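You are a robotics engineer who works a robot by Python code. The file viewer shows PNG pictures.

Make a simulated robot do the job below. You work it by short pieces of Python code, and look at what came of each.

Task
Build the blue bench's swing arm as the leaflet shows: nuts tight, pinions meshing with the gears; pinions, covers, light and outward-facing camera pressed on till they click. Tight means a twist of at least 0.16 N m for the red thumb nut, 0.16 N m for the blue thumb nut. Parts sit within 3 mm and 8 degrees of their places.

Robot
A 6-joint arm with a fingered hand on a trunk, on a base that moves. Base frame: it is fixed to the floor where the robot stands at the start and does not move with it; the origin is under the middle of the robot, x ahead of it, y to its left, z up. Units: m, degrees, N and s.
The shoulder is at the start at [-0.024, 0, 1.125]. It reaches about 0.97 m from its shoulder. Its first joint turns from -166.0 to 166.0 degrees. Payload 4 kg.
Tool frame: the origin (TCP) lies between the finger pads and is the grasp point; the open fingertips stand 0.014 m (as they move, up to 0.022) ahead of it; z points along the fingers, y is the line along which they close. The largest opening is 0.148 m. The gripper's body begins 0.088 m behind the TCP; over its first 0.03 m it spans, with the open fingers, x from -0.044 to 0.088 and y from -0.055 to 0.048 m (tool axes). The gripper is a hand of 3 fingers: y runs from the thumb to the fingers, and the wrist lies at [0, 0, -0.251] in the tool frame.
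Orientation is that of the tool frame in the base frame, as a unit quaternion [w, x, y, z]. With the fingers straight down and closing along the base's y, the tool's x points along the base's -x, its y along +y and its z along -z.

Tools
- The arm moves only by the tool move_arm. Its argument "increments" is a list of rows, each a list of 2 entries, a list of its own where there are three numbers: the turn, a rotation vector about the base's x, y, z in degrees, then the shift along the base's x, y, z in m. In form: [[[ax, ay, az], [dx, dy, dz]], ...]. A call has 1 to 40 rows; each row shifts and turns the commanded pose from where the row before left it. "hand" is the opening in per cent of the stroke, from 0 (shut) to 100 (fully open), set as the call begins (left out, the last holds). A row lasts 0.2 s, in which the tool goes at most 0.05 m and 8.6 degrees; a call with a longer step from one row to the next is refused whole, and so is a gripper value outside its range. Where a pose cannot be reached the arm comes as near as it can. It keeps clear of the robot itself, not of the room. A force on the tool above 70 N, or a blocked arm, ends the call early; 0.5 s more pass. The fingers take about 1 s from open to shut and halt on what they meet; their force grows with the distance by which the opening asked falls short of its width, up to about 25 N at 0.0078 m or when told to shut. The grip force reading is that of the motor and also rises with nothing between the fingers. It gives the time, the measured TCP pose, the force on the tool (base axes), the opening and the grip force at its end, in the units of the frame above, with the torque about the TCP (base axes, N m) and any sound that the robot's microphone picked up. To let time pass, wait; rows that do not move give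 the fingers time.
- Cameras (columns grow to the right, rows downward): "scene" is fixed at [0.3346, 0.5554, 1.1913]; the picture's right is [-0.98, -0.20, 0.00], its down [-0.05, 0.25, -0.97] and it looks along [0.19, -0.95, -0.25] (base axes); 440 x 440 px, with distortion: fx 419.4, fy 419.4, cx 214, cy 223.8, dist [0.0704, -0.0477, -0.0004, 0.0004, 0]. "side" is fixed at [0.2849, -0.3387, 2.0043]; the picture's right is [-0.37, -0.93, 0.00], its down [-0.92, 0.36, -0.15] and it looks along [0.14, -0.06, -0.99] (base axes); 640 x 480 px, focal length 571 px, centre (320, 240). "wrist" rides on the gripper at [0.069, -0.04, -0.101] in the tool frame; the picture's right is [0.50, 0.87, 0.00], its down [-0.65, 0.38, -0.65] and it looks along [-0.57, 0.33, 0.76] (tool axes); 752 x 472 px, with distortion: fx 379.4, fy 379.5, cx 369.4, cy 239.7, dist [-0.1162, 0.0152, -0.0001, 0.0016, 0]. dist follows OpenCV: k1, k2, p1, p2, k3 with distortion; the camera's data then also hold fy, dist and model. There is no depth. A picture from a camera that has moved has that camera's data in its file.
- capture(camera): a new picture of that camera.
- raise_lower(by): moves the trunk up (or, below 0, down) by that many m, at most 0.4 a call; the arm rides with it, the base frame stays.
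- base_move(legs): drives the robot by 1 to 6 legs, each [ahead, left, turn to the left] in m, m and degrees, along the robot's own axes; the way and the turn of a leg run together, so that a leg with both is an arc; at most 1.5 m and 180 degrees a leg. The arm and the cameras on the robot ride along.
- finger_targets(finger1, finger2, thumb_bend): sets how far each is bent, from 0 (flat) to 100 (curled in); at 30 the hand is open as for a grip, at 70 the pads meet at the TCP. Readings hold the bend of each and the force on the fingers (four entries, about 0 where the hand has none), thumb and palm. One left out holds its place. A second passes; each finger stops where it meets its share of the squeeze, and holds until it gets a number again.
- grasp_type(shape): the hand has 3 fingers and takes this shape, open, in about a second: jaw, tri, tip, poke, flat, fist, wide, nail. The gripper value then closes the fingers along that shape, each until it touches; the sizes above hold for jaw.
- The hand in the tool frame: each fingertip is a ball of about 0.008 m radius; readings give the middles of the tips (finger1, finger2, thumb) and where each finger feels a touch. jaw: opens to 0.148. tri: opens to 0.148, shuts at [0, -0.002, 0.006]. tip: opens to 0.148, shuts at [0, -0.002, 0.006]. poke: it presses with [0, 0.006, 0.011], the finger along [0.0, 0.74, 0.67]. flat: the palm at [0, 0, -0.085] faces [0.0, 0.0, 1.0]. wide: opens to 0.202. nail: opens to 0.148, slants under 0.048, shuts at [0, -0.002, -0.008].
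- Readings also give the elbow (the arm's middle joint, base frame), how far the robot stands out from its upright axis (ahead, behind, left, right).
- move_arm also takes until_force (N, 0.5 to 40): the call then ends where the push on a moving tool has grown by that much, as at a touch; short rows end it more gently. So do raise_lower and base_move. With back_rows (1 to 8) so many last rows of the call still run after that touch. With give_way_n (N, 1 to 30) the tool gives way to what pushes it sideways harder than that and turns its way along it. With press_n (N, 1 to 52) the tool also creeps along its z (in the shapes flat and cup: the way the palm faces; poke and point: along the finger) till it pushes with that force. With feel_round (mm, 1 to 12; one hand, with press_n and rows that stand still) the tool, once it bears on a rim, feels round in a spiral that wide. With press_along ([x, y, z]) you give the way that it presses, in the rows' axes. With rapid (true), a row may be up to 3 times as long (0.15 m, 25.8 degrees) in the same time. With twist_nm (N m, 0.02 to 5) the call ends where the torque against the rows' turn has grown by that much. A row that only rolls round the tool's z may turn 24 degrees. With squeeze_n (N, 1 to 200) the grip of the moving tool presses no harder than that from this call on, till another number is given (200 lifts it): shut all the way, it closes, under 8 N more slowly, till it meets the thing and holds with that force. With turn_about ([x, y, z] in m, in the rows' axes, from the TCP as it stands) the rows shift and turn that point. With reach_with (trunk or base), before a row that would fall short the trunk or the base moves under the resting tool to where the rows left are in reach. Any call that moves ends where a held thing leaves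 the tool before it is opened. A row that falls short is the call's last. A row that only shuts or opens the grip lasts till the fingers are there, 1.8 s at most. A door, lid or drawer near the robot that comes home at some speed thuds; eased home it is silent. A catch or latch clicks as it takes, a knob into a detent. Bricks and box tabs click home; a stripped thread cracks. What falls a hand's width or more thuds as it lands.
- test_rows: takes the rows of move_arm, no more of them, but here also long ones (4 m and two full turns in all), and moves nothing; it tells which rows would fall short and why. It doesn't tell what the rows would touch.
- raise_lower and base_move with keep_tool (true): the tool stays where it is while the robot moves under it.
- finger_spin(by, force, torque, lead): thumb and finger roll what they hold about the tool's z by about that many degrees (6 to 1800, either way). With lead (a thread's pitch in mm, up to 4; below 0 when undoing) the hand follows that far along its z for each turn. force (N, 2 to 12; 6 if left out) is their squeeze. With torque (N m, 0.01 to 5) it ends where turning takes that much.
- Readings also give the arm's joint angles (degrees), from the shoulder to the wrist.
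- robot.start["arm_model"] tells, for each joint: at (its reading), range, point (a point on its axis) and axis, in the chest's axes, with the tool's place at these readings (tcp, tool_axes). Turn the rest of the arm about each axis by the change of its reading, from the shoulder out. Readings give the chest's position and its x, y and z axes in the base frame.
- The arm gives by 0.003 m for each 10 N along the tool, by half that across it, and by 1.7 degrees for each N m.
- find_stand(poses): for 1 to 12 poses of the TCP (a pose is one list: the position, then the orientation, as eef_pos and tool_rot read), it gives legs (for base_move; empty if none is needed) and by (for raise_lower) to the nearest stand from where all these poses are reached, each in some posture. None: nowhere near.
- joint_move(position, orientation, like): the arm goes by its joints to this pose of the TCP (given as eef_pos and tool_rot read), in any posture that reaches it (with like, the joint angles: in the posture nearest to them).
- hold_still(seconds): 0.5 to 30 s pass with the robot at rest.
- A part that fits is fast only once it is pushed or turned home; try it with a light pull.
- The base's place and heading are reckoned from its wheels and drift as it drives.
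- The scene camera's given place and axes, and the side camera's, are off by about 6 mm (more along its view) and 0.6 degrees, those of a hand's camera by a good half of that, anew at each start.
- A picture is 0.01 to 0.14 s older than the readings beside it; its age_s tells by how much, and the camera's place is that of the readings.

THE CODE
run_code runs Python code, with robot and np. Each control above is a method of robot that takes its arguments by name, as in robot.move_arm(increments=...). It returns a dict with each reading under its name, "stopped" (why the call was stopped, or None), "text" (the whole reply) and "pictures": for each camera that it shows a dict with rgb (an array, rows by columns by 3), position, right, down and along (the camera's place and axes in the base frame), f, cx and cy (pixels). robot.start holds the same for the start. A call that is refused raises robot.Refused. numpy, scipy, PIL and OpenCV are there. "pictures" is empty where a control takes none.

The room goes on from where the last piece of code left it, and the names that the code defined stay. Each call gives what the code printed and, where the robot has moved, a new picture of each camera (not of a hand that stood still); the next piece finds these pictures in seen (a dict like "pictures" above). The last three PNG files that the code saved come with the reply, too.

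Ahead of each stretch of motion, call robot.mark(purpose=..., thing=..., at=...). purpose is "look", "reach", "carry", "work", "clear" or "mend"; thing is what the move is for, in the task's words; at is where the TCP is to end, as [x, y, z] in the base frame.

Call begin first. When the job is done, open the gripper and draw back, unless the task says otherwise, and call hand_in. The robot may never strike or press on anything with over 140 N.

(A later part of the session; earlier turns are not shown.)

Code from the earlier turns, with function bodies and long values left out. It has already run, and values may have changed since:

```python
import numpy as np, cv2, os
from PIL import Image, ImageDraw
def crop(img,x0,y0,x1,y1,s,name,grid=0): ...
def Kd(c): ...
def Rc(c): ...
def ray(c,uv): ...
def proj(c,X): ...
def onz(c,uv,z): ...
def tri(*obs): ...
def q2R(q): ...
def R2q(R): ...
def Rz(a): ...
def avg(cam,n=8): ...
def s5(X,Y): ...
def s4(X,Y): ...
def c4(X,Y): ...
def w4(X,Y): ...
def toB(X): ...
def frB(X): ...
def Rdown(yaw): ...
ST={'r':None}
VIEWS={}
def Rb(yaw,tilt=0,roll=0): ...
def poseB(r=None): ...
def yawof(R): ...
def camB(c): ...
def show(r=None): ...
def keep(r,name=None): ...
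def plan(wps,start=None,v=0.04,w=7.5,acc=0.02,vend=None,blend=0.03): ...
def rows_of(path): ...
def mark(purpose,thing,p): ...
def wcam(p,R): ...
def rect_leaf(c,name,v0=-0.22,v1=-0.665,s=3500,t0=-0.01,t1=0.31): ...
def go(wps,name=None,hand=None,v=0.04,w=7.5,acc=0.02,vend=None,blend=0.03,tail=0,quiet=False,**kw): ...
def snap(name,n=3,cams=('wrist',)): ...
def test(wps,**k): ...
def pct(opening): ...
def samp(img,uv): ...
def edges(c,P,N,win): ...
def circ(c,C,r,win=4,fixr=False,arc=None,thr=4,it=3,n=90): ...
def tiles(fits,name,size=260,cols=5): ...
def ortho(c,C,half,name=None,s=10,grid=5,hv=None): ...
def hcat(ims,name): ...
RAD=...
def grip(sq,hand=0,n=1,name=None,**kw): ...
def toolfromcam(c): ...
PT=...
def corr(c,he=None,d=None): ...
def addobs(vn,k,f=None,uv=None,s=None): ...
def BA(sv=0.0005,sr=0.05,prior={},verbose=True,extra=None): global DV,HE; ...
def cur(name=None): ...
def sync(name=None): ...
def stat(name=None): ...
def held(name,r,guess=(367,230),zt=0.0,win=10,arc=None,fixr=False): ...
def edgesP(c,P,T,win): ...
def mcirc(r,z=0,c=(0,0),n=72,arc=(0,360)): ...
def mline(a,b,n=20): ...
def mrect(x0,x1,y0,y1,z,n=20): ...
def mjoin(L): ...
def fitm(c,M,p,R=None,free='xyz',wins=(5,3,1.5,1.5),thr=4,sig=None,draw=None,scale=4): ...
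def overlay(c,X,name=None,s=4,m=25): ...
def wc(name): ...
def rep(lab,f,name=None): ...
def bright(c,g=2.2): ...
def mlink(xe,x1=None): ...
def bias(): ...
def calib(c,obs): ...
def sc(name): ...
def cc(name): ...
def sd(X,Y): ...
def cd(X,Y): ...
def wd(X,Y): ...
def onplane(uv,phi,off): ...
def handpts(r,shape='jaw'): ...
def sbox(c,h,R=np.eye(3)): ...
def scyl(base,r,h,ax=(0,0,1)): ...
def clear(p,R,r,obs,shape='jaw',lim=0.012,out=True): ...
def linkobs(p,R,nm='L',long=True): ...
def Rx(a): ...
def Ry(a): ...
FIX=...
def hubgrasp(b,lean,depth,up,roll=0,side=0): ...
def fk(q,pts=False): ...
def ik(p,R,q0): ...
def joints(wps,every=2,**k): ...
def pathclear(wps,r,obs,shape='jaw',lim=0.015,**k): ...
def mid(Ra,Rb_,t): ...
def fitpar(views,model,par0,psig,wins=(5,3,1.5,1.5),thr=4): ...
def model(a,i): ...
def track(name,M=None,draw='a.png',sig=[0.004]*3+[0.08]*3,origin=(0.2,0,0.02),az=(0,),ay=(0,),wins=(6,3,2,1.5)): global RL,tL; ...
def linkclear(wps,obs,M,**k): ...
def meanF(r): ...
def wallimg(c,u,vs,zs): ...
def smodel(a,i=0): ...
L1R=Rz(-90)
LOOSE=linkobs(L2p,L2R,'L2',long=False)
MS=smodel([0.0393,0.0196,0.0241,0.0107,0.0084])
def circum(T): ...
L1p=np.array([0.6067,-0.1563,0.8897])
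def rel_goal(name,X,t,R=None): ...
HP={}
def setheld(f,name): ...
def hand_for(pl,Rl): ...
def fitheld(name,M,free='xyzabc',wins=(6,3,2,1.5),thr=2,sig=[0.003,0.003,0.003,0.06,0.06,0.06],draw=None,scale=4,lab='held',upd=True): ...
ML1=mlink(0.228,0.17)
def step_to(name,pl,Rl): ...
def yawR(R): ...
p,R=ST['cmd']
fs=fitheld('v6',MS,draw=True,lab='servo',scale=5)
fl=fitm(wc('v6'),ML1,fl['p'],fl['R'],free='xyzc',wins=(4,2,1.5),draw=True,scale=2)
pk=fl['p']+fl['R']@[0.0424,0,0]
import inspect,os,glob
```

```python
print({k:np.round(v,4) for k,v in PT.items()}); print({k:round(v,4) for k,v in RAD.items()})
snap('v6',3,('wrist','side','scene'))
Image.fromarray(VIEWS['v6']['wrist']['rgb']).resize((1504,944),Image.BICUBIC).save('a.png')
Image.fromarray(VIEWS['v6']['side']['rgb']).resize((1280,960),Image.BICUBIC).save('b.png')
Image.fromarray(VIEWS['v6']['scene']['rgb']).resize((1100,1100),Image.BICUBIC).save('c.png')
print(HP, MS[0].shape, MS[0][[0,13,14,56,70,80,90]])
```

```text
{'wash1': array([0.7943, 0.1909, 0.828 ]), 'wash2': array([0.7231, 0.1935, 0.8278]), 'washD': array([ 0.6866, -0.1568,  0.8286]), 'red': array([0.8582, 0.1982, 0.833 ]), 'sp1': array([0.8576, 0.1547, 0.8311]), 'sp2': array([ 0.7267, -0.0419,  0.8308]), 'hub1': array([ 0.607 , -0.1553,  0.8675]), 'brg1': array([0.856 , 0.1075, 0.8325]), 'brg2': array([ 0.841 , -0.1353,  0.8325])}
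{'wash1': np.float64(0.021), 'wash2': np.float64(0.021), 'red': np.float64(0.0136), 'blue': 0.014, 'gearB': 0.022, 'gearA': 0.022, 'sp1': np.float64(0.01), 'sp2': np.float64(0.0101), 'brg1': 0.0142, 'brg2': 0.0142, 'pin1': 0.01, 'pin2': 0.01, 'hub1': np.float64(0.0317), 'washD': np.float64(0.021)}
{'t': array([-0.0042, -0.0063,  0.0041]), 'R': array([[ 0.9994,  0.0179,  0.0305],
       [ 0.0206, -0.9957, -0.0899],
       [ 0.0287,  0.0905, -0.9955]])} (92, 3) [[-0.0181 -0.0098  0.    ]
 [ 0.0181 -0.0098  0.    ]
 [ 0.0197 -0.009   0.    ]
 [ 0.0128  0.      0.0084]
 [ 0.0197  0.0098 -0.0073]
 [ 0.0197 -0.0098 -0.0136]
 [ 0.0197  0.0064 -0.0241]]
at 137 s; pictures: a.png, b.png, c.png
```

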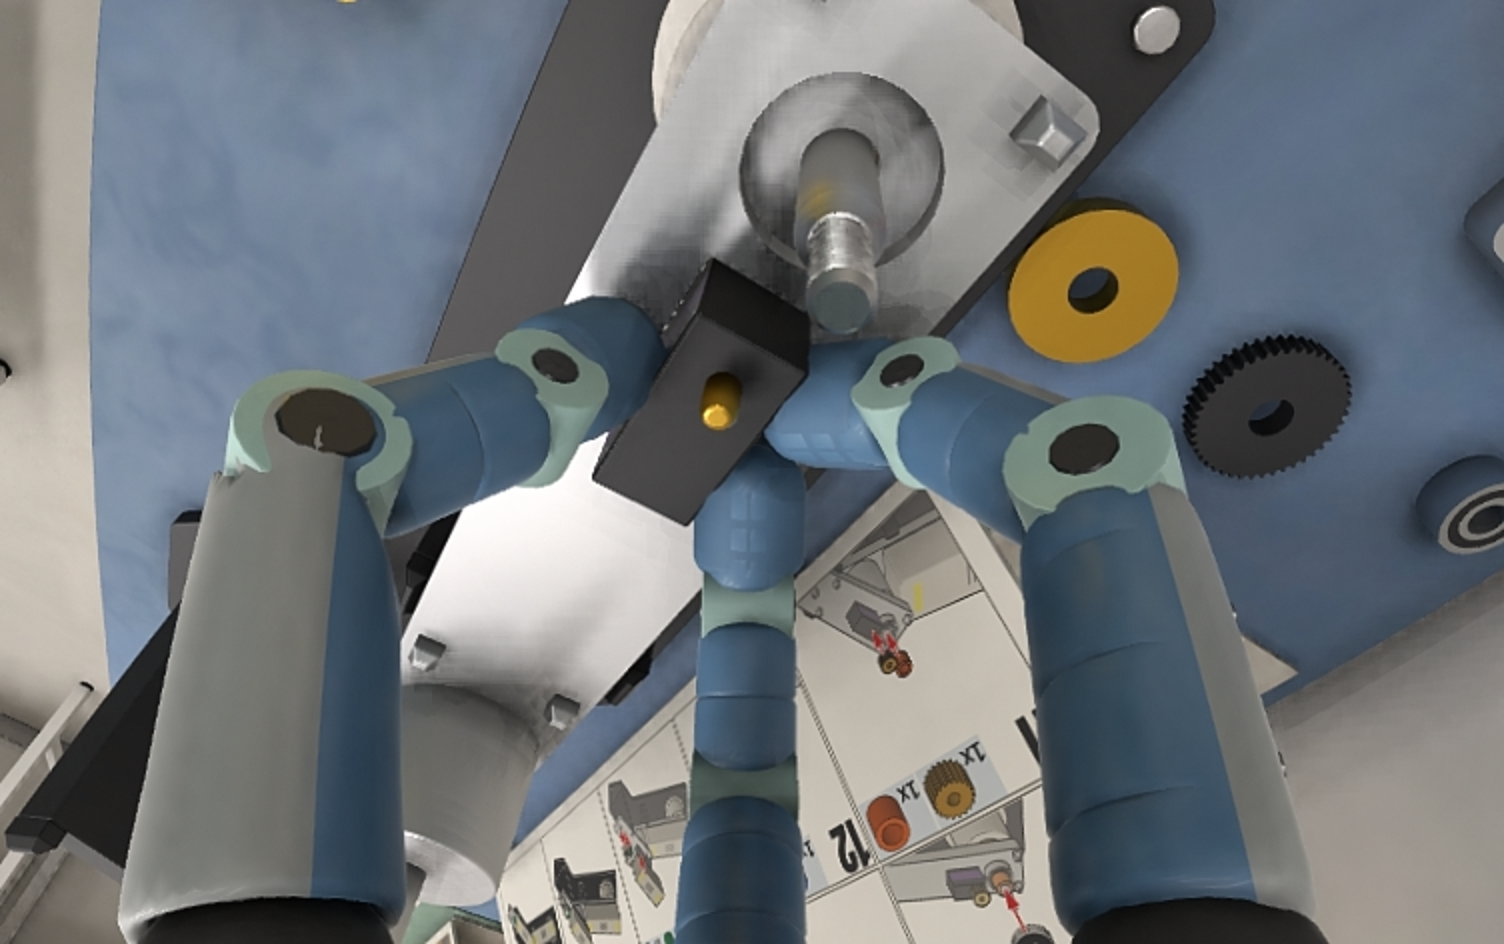

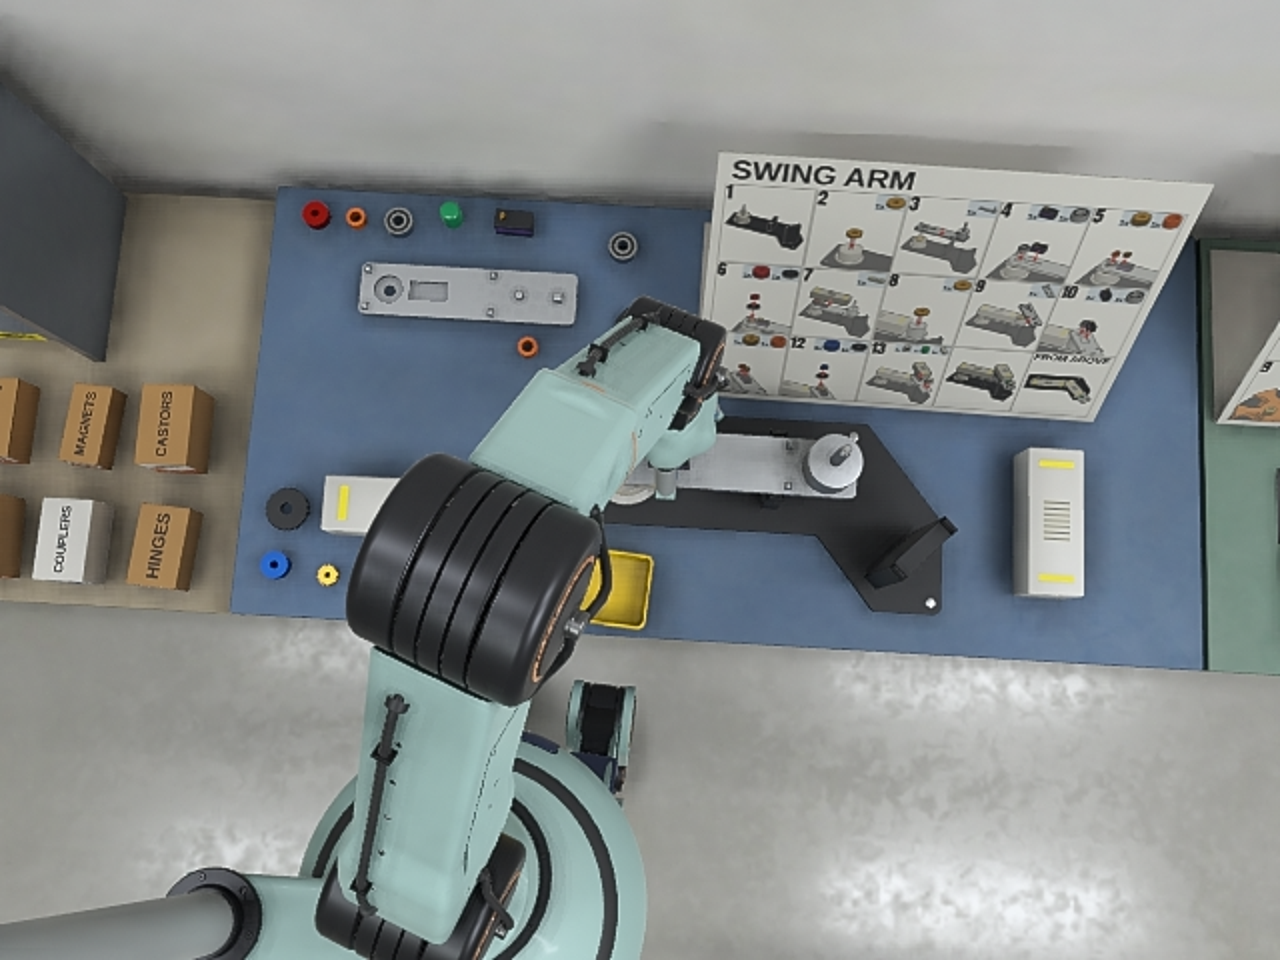

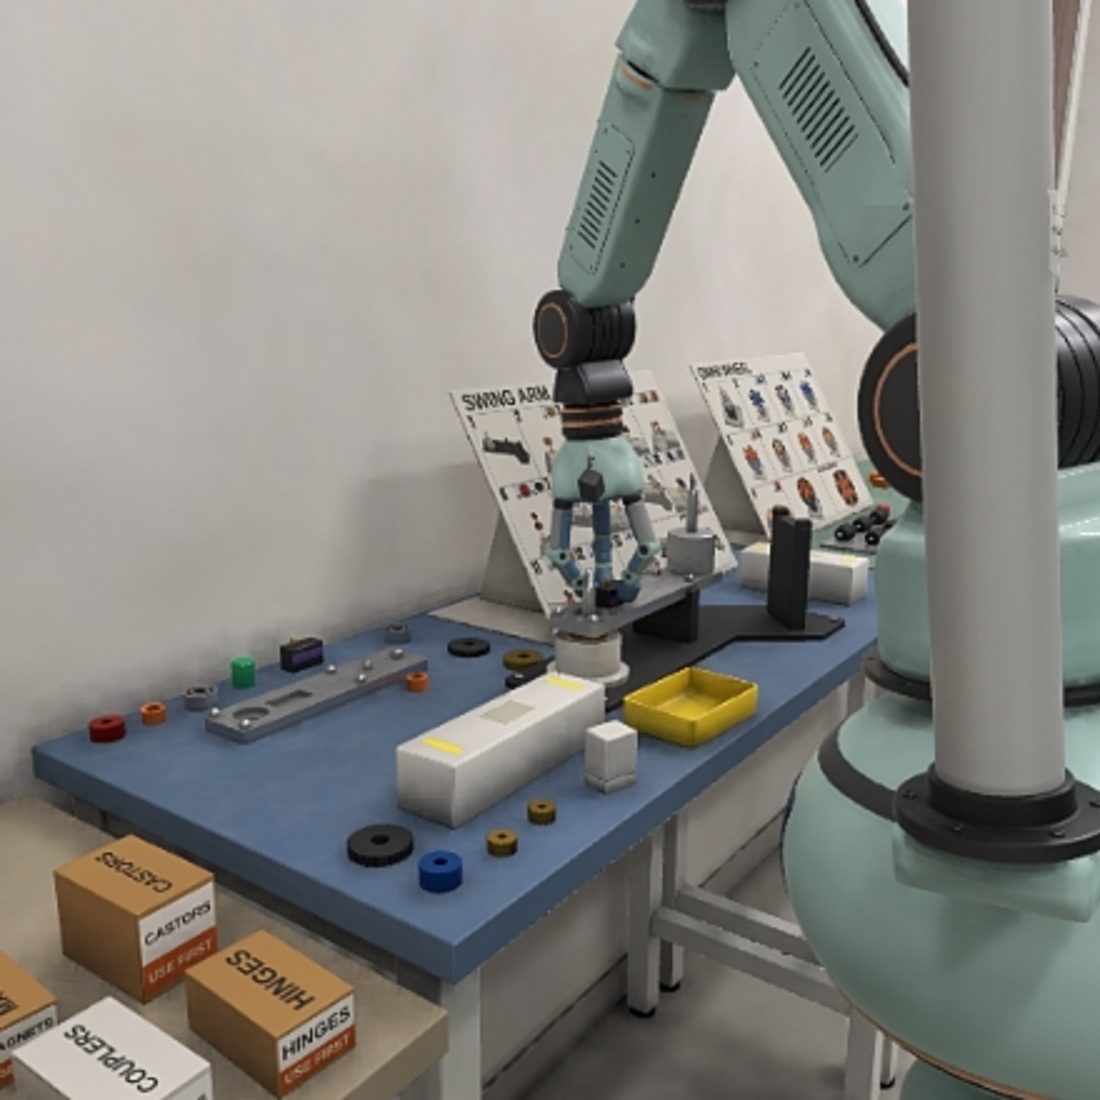

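```python
c=wc('v6')
MLh=mjoin([mline((-0.024,0.028,0),(0.0,0.028,0),20),mline((-0.01,-0.028,0),(0.025,-0.028,0),20),mline((0.07,-0.028,0),(0.14,-0.028,0),20),mline((0.10,0.028,0),(0.14,0.028,0),12),mline((-0.030,-0.0,0),(-0.030,0.021,0),10),mcirc(0.0154,n=40)])
fl=fitm(c,MLh,L1p,L1R,free='xyzabc',wins=(5,3,1.5,1.5),thr=3,sig=[0.003]*3+[0.01]*3,draw='a.png',scale=2);rep('link',fl)
l,w,sx,sh=0.0394,0.0196,0.0107,0.0084
MSt=mjoin([mrect(-l/2,l/2,-w/2,w/2,0,14),mcirc(0.0021,sh,(sx,0),n=12),mline((l/2,w/2,0),(l/2,w/2,-0.016),8),mline((l/2,-w/2,0),(l/2,-w/2,-0.016),8)])
f=fitm(bright(c),MSt,fl['p']+fl['R']@[0.0424,0,0.019],Rz(90),free='xyzabc',wins=(6,3,2,1.5),thr=2,sig=[0.003]*3+[0.05]*3,draw='b.png',scale=6);rep('servo',f,'v6')
print((fl['R'].T@(f['p']-fl['p']))*1000)
```

```text
link p [ 0.6068 -0.1549  0.8906] yaw -90.05 n [-0.046  0.001  0.999] q 0.69 rms 0.19
   servo p [ 0.6069 -0.1969  0.91  ] yaw 90.04 n [ 0.009 -0.013  1.   ] q 0.82 rms 0.31 tool mm [-1.41 -7.68 -0.17]
[41.9629  0.9677 19.3924]
at 137 s; pictures: a.png, b.png
```

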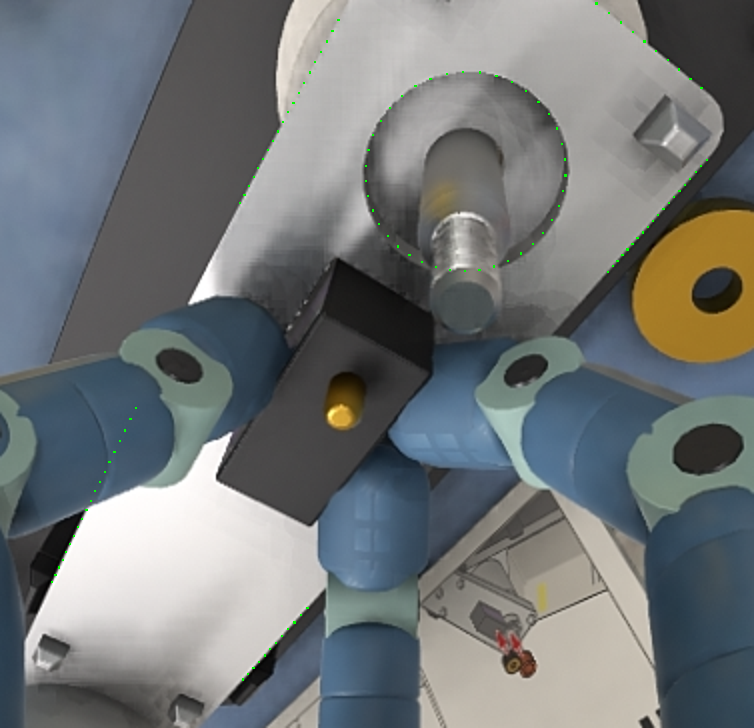

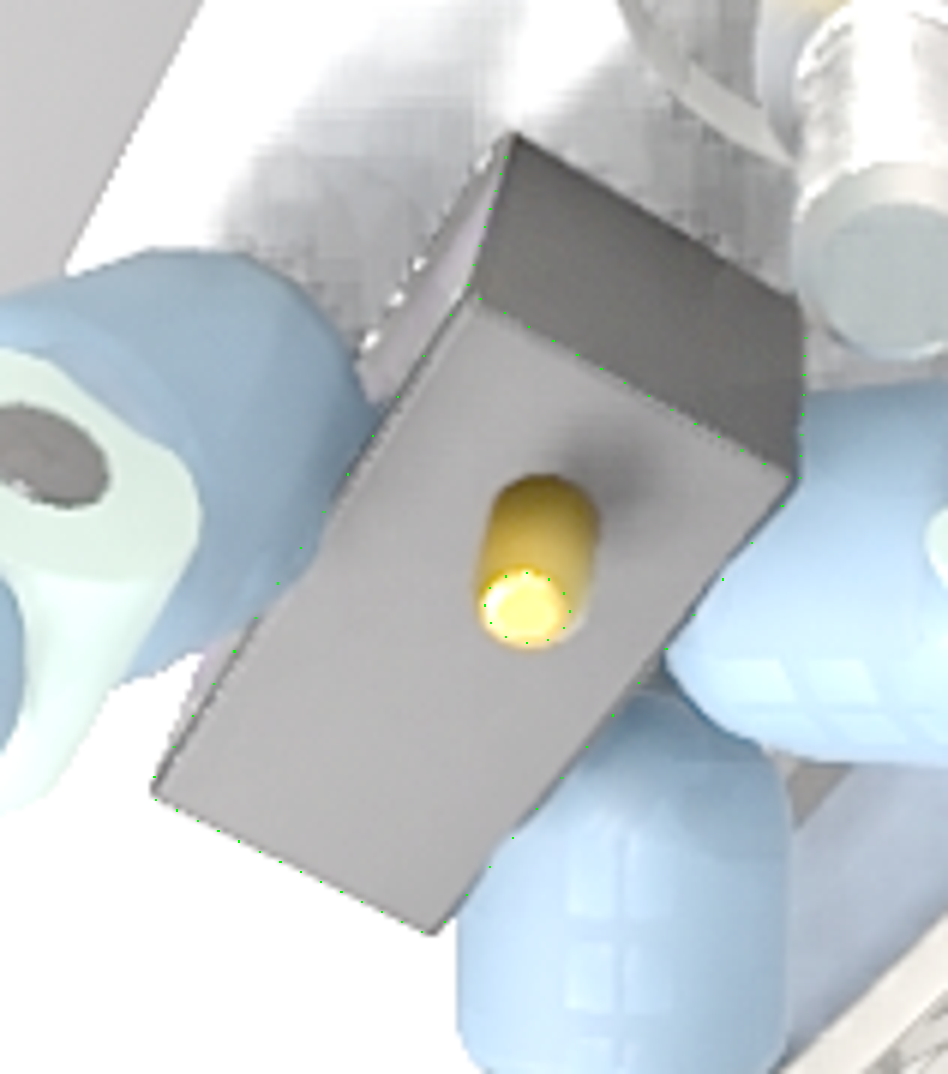

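```python
for k in ['w1d','w1g','w1h','nail','w2','w2d','w2g','w2l','w2l2','w2l3','w2h','h2','h3','h4','h5','h8','h12','v2','v3']:
    V=VIEWS[k]; t=np.array(V['tips'])*1000; print(k,V['p'].round(4),'r',np.hypot(t[:,0],t[:,1]).round(1),'z',t[:,2].round(1))
TZ=0.8203
FIX['servo1']=sbox([0.6067,-0.1563-0.0424,0.8897+0.0065],[0.01,0.02,0.0125]); FIX['servo1s']=scyl([0.6067,-0.1563-0.032,0.9087],0.003,0.009)
PARTS=dict(brg1=((0.856,0.107),0.015,0.012),brg2=((0.8415,-0.1357),0.015,0.012),sp1=((0.8576,0.1545),0.01,0.012),sp2=((0.7265,-0.0425),0.01,0.012),gearB=((0.7555,-0.1555),0.023,0.008),gearA=((0.538,0.195),0.023,0.008),pin1=((0.473,0.144),0.01,0.01),pin2=((0.477,0.093),0.01,0.01),red=((0.858,0.198),0.014,0.014),blue=((0.480,0.199),0.014,0.014),light=((0.865,0.05),0.011,0.024),washD=((0.6866,-0.158),0.021,0.008))
for k,(xy,r_,h_) in PARTS.items(): LOOSE[k]=scyl([xy[0],xy[1],TZ],r_,h_)
LOOSE['servo2']=sbox([0.860,-0.020,TZ+0.0125],[0.01,0.02,0.0125]); LOOSE['camP']=sbox([0.467,0.016,TZ+0.018],[0.016,0.016,0.018]); LOOSE['cover2']=sbox([0.567,-0.592,TZ+0.022],[0.078,0.028,0.022])
def ALL(*skip): return {k:v for k,v in {**FIX,**LOOSE}.items() if k not in skip}
for yaw,t in[(-90,0),(-90,3),(-75,3),(-60,3)]:
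    print(yaw,t); clear(np.array([0.8415,-0.1357,0.8365]),Rb(yaw,t),0.0285,ALL(),lim=0.03); clear(np.array([0.8415,-0.1357,0.8235]),Rb(yaw,t),0.0285,ALL(),'nail',lim=0.03)
for yaw in(-60,-70):
    clear(np.array([0.6067,-0.1563,0.8897+0.015]),Rb(yaw),0.026,FIX,lim=0.02); clear(np.array([0.6067,-0.1563,0.8897+0.002]),Rb(yaw),0.026,FIX,'nail',lim=0.02)
crop(VIEWS['w2g']['wrist']['rgb'],180,60,560,380,3,'a.png'); crop(VIEWS['w2l3']['wrist']['rgb'],180,60,560,380,3,'b.png');crop(VIEWS['w1g']['wrist']['rgb'],180,60,560,380,3,'c.png')
```

```text
w1d [0.795  0.1895 0.8354] r [37.3 36.6 37.4] z [5.6 5.8 6.2]
w1g [0.795  0.1897 0.835 ] r [26.4 26.  23.9] z [4.3 5.8 4.6]
w1h [0.7023 0.0075 0.9794] r [13.9 13.8 15.6] z [6.8 5.5 6.6]
nail [0.7004 0.0048 0.9798] r [78.6 78.4 79.4] z [7.  7.3 6.2]
w2 [0.723  0.1924 0.8627] r [33.1 33.7 33.8] z [-6.1 -5.5 -5.8]
w2d [0.7234 0.1948 0.8267] r [33.1 33.7 33.8] z [-6.1 -5.5 -5.8]
w2g [0.7253 0.195  0.8195] r [24.9 25.7 27.1] z [-9.2 -9.3 -9.8]
w2l [0.7241 0.1945 0.8394] r [24.9 26.6 26.6] z [-7.8 -9.5 -8.2]
w2l2 [0.7241 0.1945 0.8394] r [24.9 26.6 26.6] z [-7.8 -9.5 -8.2]
w2l3 [0.7242 0.1947 0.8392] r [24.5 26.6 26.6] z [-8.  -9.5 -8.2]
w2h [ 0.6051 -0.1568  0.9497] r [25.  24.9 26.3] z [-8.3 -8.8 -8.3]
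h2 [ 0.4622 -0.3225  0.8563] r [42.4 41.3 40.6] z [5.9 6.2 6.3]
h3 [ 0.4623 -0.3223  0.8566] r [33.  36.2 24.1] z [4.6 5.8 5.3]
h4 [ 0.4634 -0.3252  0.8862] r [32.8 35.1 21.7] z [5.6 5.3 3.6]
h5 [ 0.4626 -0.3245  0.8865] r [32.6 36.  20.1] z [4.7 5.2 4.7]
h8 [ 0.4859 -0.3447  0.9368] r [31.  30.8 29.9] z [4.8 6.3 4.8]
h12 [ 0.6094 -0.3541  0.9509] r [32.6 29.7 30.2] z [5.8 3.6 6. ]
v2 [0.7281 0.0749 0.8441] r [27.9 28.5 28.1] z [6.  5.3 5. ]
v3 [0.7279 0.0749 0.8439] r [15.6 14.2 22.2] z [2.7 3.2 5.1]
-90 0
   clr bench:f1tip 2.3 brg2:thtip 5.8 wall:wrist 7.5 gearB:thdist 24.6 leaf:wrist 26.6
   clr bench:f1tip 2.8 brg2:thtip 5.8 wall:wrist 7.5 gearB:thdist 10.7 leaf:wrist 26.3
-90 3
   clr bench:thtip 0.8 brg2:thtip 5.5 wall:wrist 20.6 gearB:thdist 23.5 leaf:wrist 27.5
   clr bench:thtip 1.3 brg2:f2tip 5.6 gearB:thdist 9.1 wall:wrist 20.6 leaf:wrist 26.6
-75 3
   clr bench:thtip 0.8 brg2:thtip 5.5 wall:f2mid 20.1 gearB:thdist 22.1 leaf:wrist 27.5
   clr bench:thtip 1.3 brg2:f2tip 5.5 gearB:thdist 6.5 wall:f2mid 14.5 leaf:wrist 26.6 servo2:f1mid 28.8
-60 3
   clr bench:thtip 1.0 brg2:thtip 5.5 wall:f2mid 11.0 gearB:thdist 24.6 L2plate:f1dist 25.5 leaf:wrist 27.5
   clr bench:thtip 1.5 wall:f2mid 4.0 brg2:f2tip 5.4 gearB:thdist 11.0 L2plate:f1dist 23.5 leaf:wrist 26.6 servo2:f1mid 28.0
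   clr L1plate:f1tip 0.8 servo1:f2tip 7.4 sh1:f1tip 11.3 servo1s:thdist 18.9
   clr L1plate:f1tip 1.8 servo1:f2tip 7.4 sh1:f1tip 11.3 servo1s:f2tip 19.4
   clr L1plate:f1tip 0.8 servo1:f2tip 3.1 sh1:f1tip 11.3 servo1s:f2dist 15.3
   clr L1plate:f1tip 1.8 servo1:f2tip 3.1 sh1:f1tip 11.3 servo1s:f2tip 15.2
at 137 s; pictures: a.png, b.png, c.png
```

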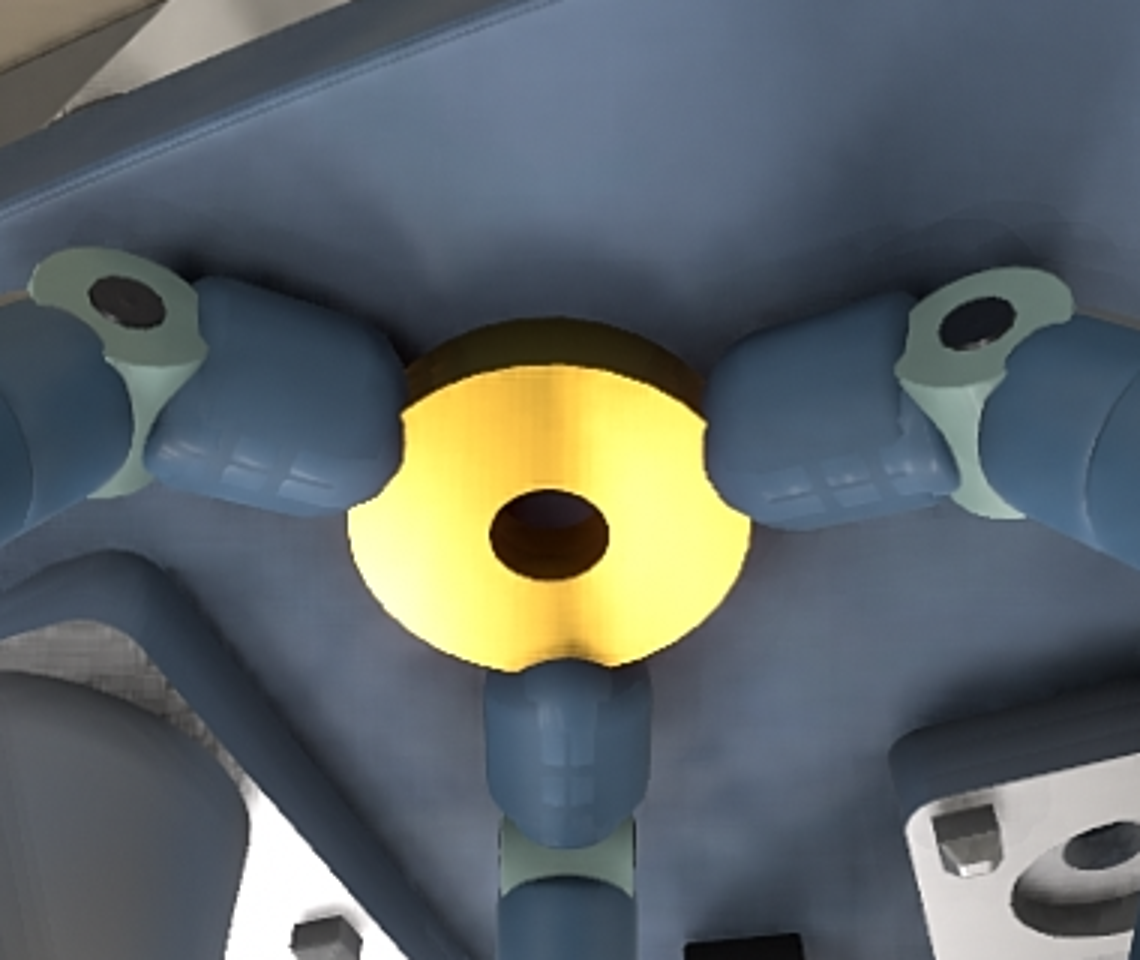

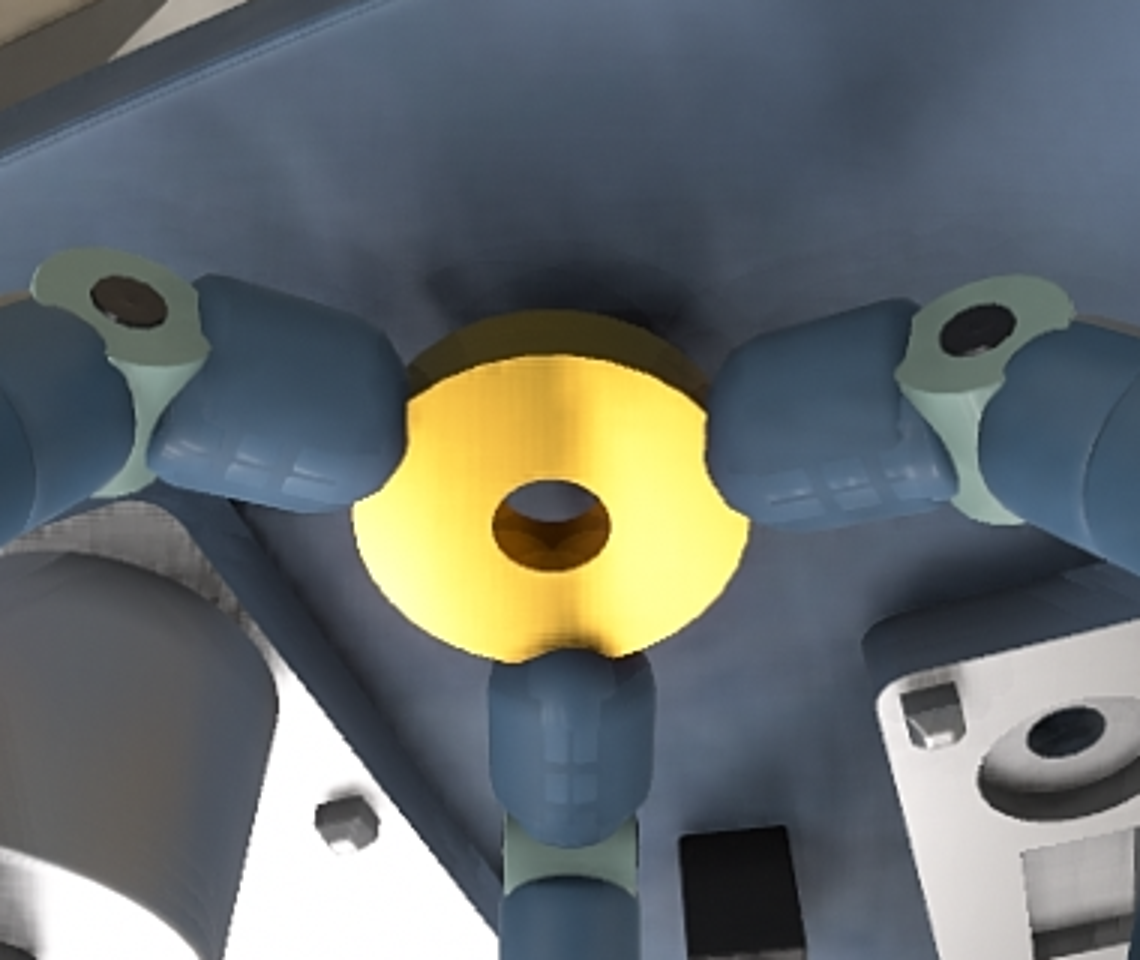

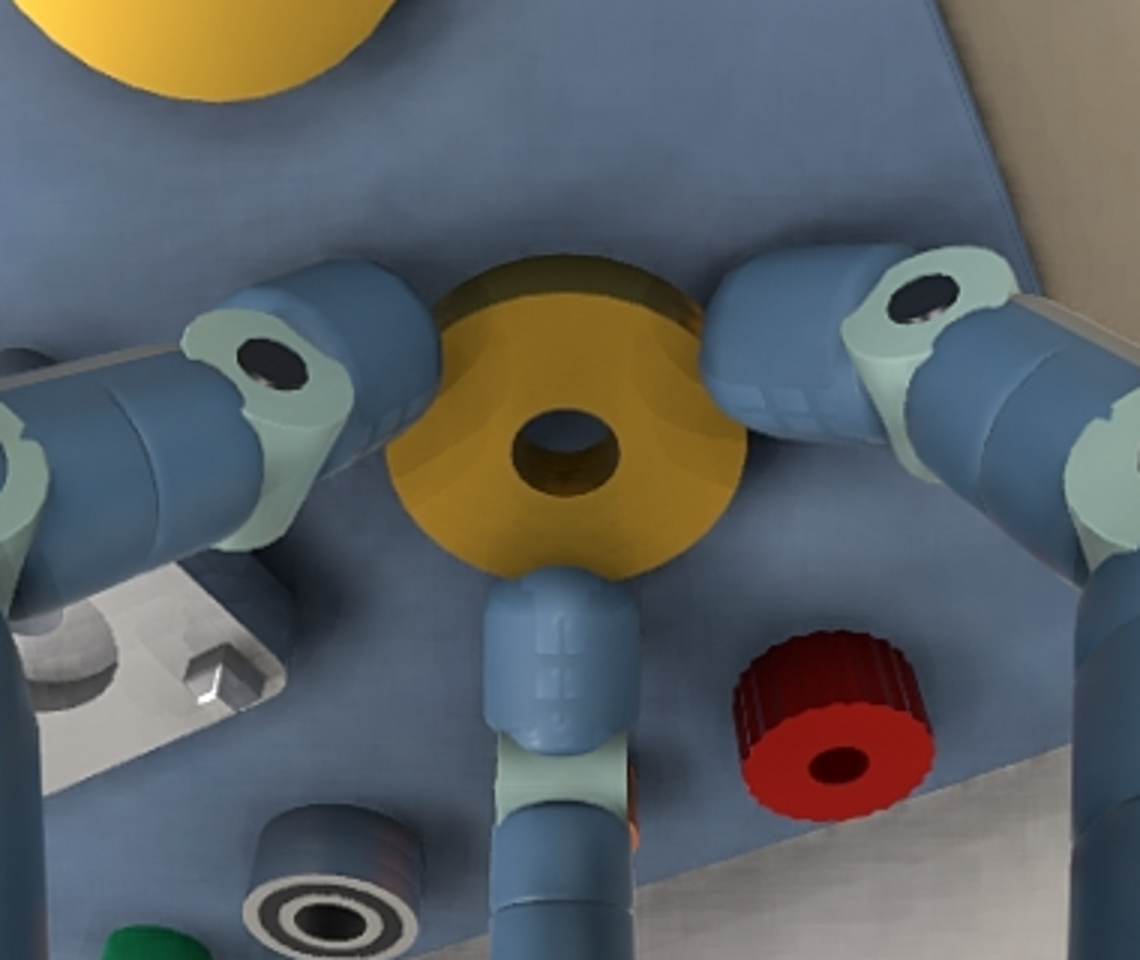

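```python
p0,R0=sync('v6')
top=np.array([0.640,-0.180,0.965])
wps=[(p0+[0,0,0.03],None),(top,Rb(-90,0))]
pathclear(wps,0.0285,ALL('servo1','servo1s'),lim=0.012)
clear(top,Rb(-90,0),0.082,ALL(),'nail',lim=0.03)
mark('clear','servo',top)
grip(10,hand=pct(0.041),n=1,name='v7')
go(wps,'v8',v=0.03,acc=0.012,blend=0.015)
c=wc('v8'); Image.fromarray(c['rgb']).resize((1504,944),Image.BICUBIC).save('a.png')
```

```text
path L1plate f1tip 3.0 [ 0.614 -0.195  0.909]
   path sh1 f1dist 10.3 [ 0.614 -0.195  0.909]
   clr 
t 138.7 p [ 0.614  -0.197   0.9075] yaw -88.9 z [-0.095 -0.032 -0.995] F [ 0.4 -0.2  1.2] M [ 0.01 -0.03  0.  ] open 0.0412 gf 0.1 stop None
   ff [1.0, 0.0, 0.0, 0.1, 0.1, 0.0] tips [[0.0244, 0.0135, 0.0055], [-0.0247, 0.0131, 0.005], [-0.0008, -0.0282, 0.0057]] q [21.1, 22.8, 0.0, 118.4, -1.7, 36.2, -20.8]
   > mean force: [-0.05, -0.11, 0.94]
   > touch: [[0.0205, 0.0178, 0.0149], -, -]
   > joints allow a turn about the tool's z of: [190.0, -150.0]
t 140.2 p [ 0.6416 -0.1828  0.9652] yaw -89.8 z [-0.002  0.004 -1.   ] F [-0.2  0.2 -0.2] M [ 0.    0.02 -0.03] open 0.0418 gf 0.0 stop None
   ff [0.0, 0.0, 0.1, 0.0, 0.1, 0.0] tips [[0.0244, 0.0142, 0.0058], [-0.0247, 0.0131, 0.005], [-0.0008, -0.0282, 0.0057]] q [20.6, 16.0, 0.0, 116.6, 4.3, 40.6, -23.8]
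   > joints allow a turn about the tool's z of: [190.0, -150.0]
   read-cmd mm [ 1.6 -2.8  0.2]
at 140 s; pictures: scene, wrist, side, a.png
```

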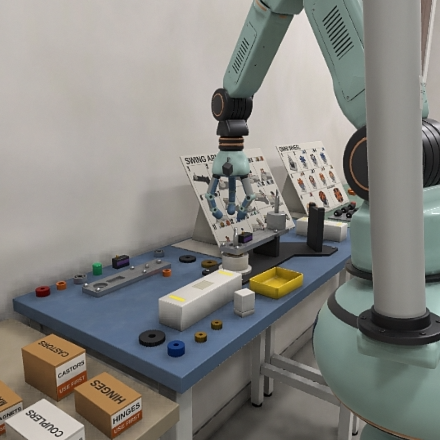

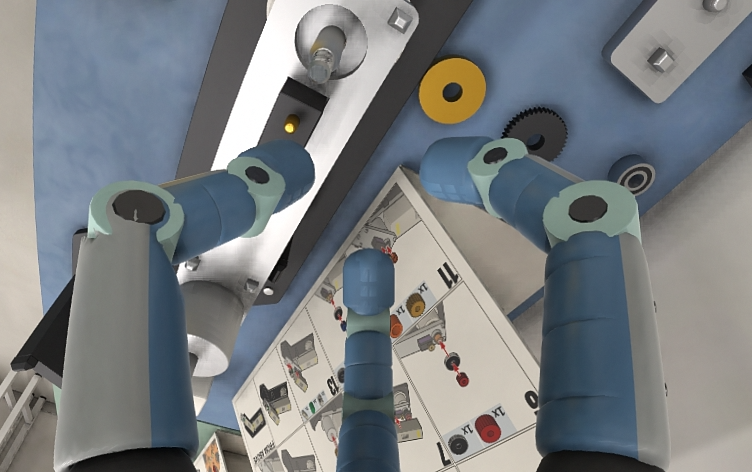

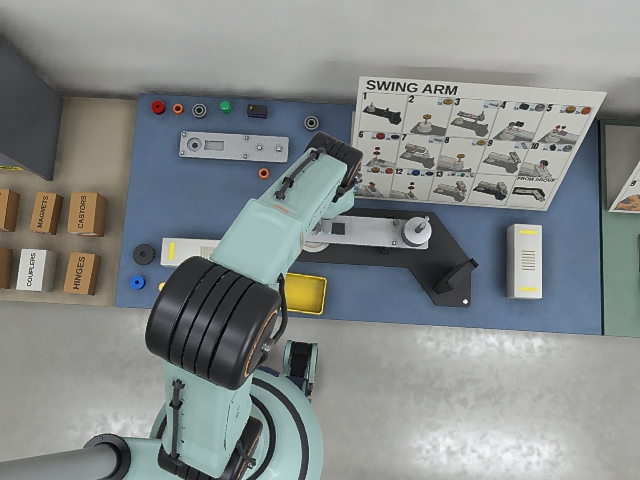

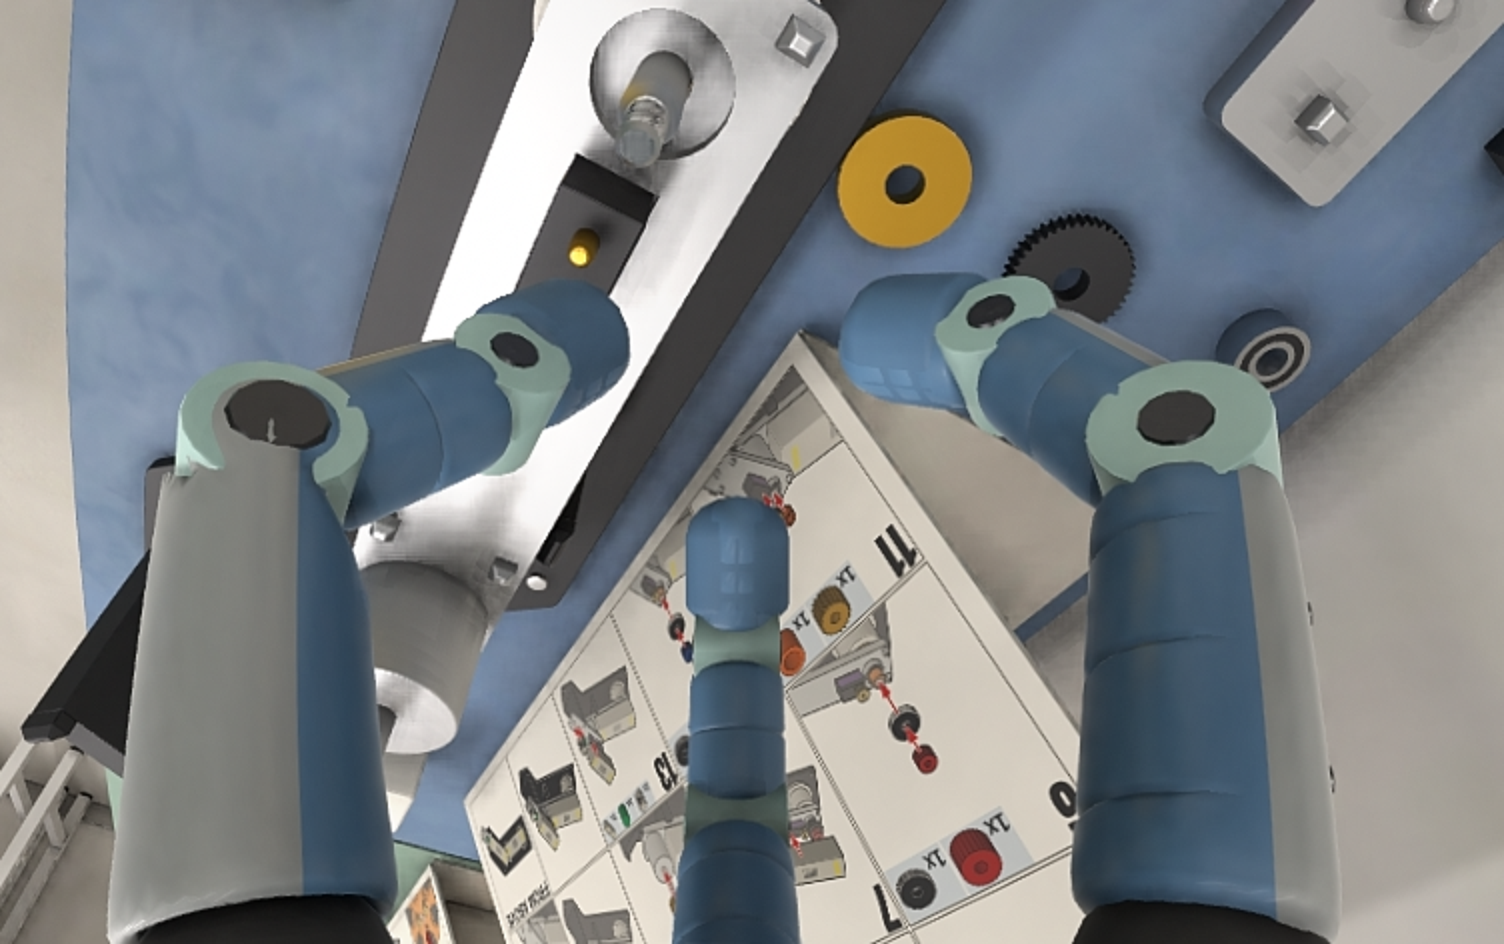

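```python
B=np.array([0.8415,-0.1357,0.8323]); Rg=Rb(-90,2.5)
hov=np.array([B[0],B[1],0.8225])-Rg[:,2]*0.035
wps=[(np.array([0.74,-0.135,0.945]),mid(ST['cmd'][1],Rg,0.6)),(hov-Rg[:,2]*0.03,Rg),(hov,Rg)]
pathclear(wps,0.028,ALL(),'nail',lim=0.03); pathclear(wps[:1],0.08,ALL(),'nail',lim=0.03)
mark('reach','bearing',[B[0],B[1],0.8225])
r=robot.grasp_type(shape='nail'); keep(r)
go(wps,'g1',hand=pct(0.041),v=0.045,acc=0.02,blend=0.04)
c=wc('g1'); Image.fromarray(c['rgb']).resize((1504,944),Image.BICUBIC).save('a.png')
```

```text
path wall wrist 20.0 [ 0.84  -0.136  0.857]
   path leaf f2mid 20.2 [ 0.745 -0.137  0.941]
   path brg2 thtip 27.1 [ 0.84  -0.136  0.857]
   path leaf f2tip 0.3 [ 0.715 -0.146  0.95 ]
   path sh1 thtip 7.3 [ 0.694 -0.156  0.954]
t 143.4 p [ 0.8399 -0.1374  0.8549] yaw -90.0 z [ 0.04   0.003 -0.999] F [ 0.6 -0.4 -0.6] M [-0.01  0.    0.02] open 0.0448 gf 5.5 stop None
   ff [0.0, 0.1, 0.1, 0.1, 0.0, 0.0] tips [[0.0237, 0.014, -0.0087], [-0.0243, 0.0134, -0.0089], [0.0002, -0.0314, -0.0066]] q [9.9, 46.8, 0.0, 78.4, 2.6, 45.3, -11.6]
   > joints allow a turn about the tool's z of: [180.0, -160.0]
   read-cmd mm [-0.1 -1.7 -2.6]
at 143 s; pictures: scene, wrist, side, a.png
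```

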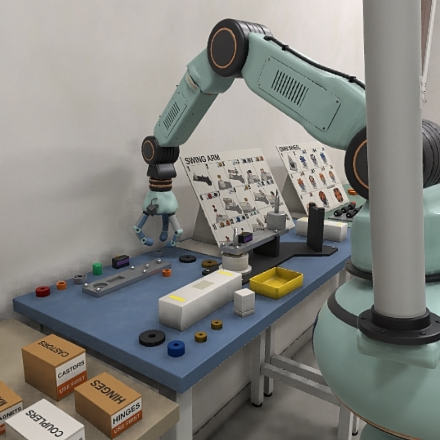

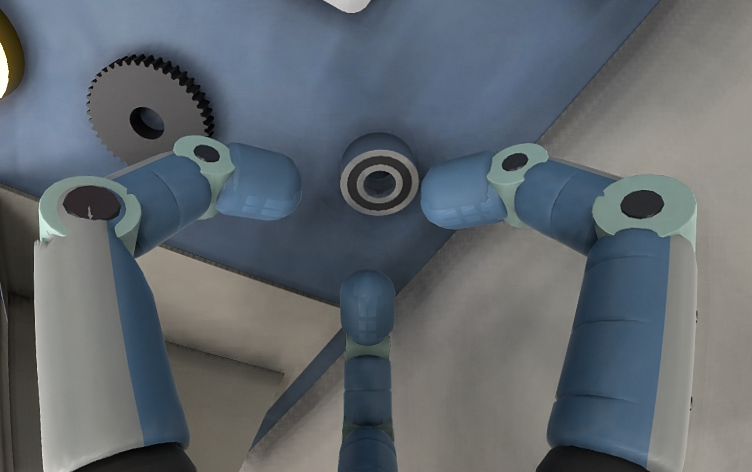

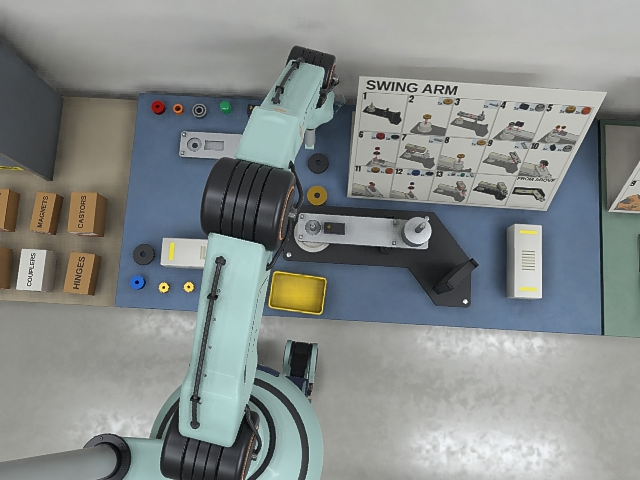

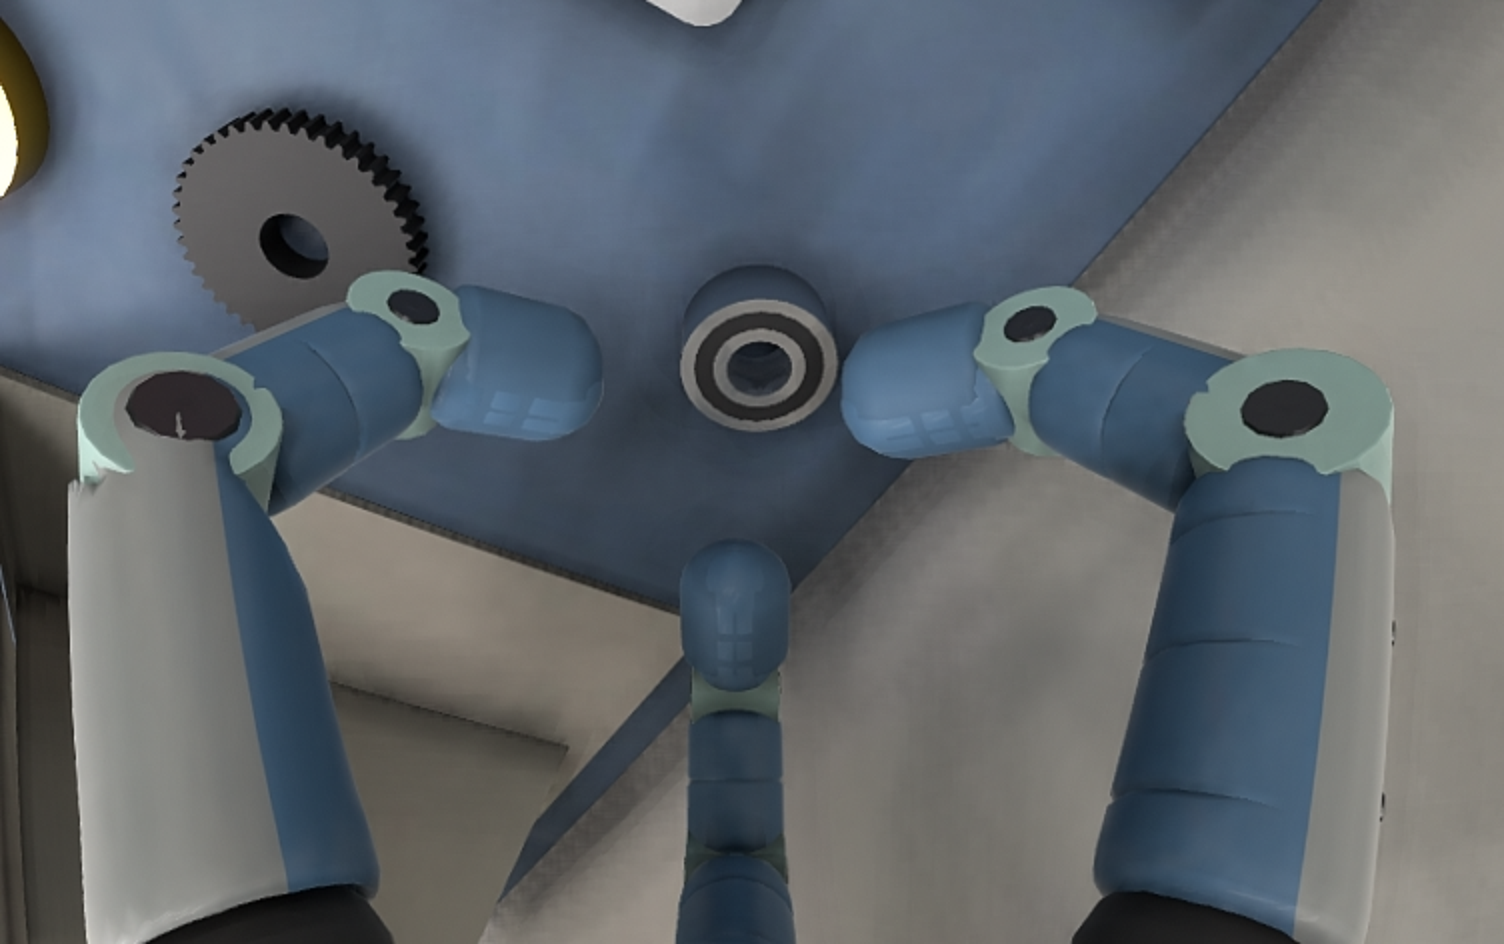

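```python
c=wc('g1'); stat('g1')
C0=onz(c,(379.5,182.5),0.8323)
fs=[('r%d'%i,circ(c,C0,r_,win=2)) for i,r_ in enumerate((0.0143,0.0118,0.0085,0.006))]
for l,f in fs: print(l,f['C'],f['r'],f['q'],f['rms'])
fb=circ(c,[C0[0],C0[1],TZ],fs[0][1]['r'],win=3,arc=(120,240)); print('bottom',fb['C'],fb['r'])
fb=circ(c,[C0[0],C0[1],TZ],fs[0][1]['r'],win=3,arc=(120,240),fixr=True); print('bottom',fb['C'],fb['r'])
tiles(fs+[('b',fb)],'a.png',size=300)
g=circ(c,onz(c,(147,122),0.8283),0.0061,win=3); print('gear hole',g['C'],g['r'])
r=robot.capture(camera='wrist'); print(r['text'][:600])
```

```text
cam-pose [ 0.8406 -0.1363  0.8554] yaw -89.99 z [ 0.038   0.0042 -0.9993]
r0 [ 0.8457 -0.1345  0.8323] 0.014967291005672595 1.0 0.16082362218320345
r1 [ 0.8456 -0.1344  0.8323] 0.012367374129131853 1.0 0.17243560493572913
r2 [ 0.8457 -0.1344  0.8323] 0.008820910664749557 1.0 0.13130990737197368
r3 [ 0.8457 -0.1345  0.8323] 0.006222391430337528 1.0 0.09965446774127505
bottom [ 0.845  -0.1335  0.8203] 0.014764307419793772
bottom [ 0.8452 -0.1337  0.8203] 0.014967291005672595
gear hole [ 0.7606 -0.153   0.8283] 0.006213485263295341
taken
at 143 s; pictures: a.png
```

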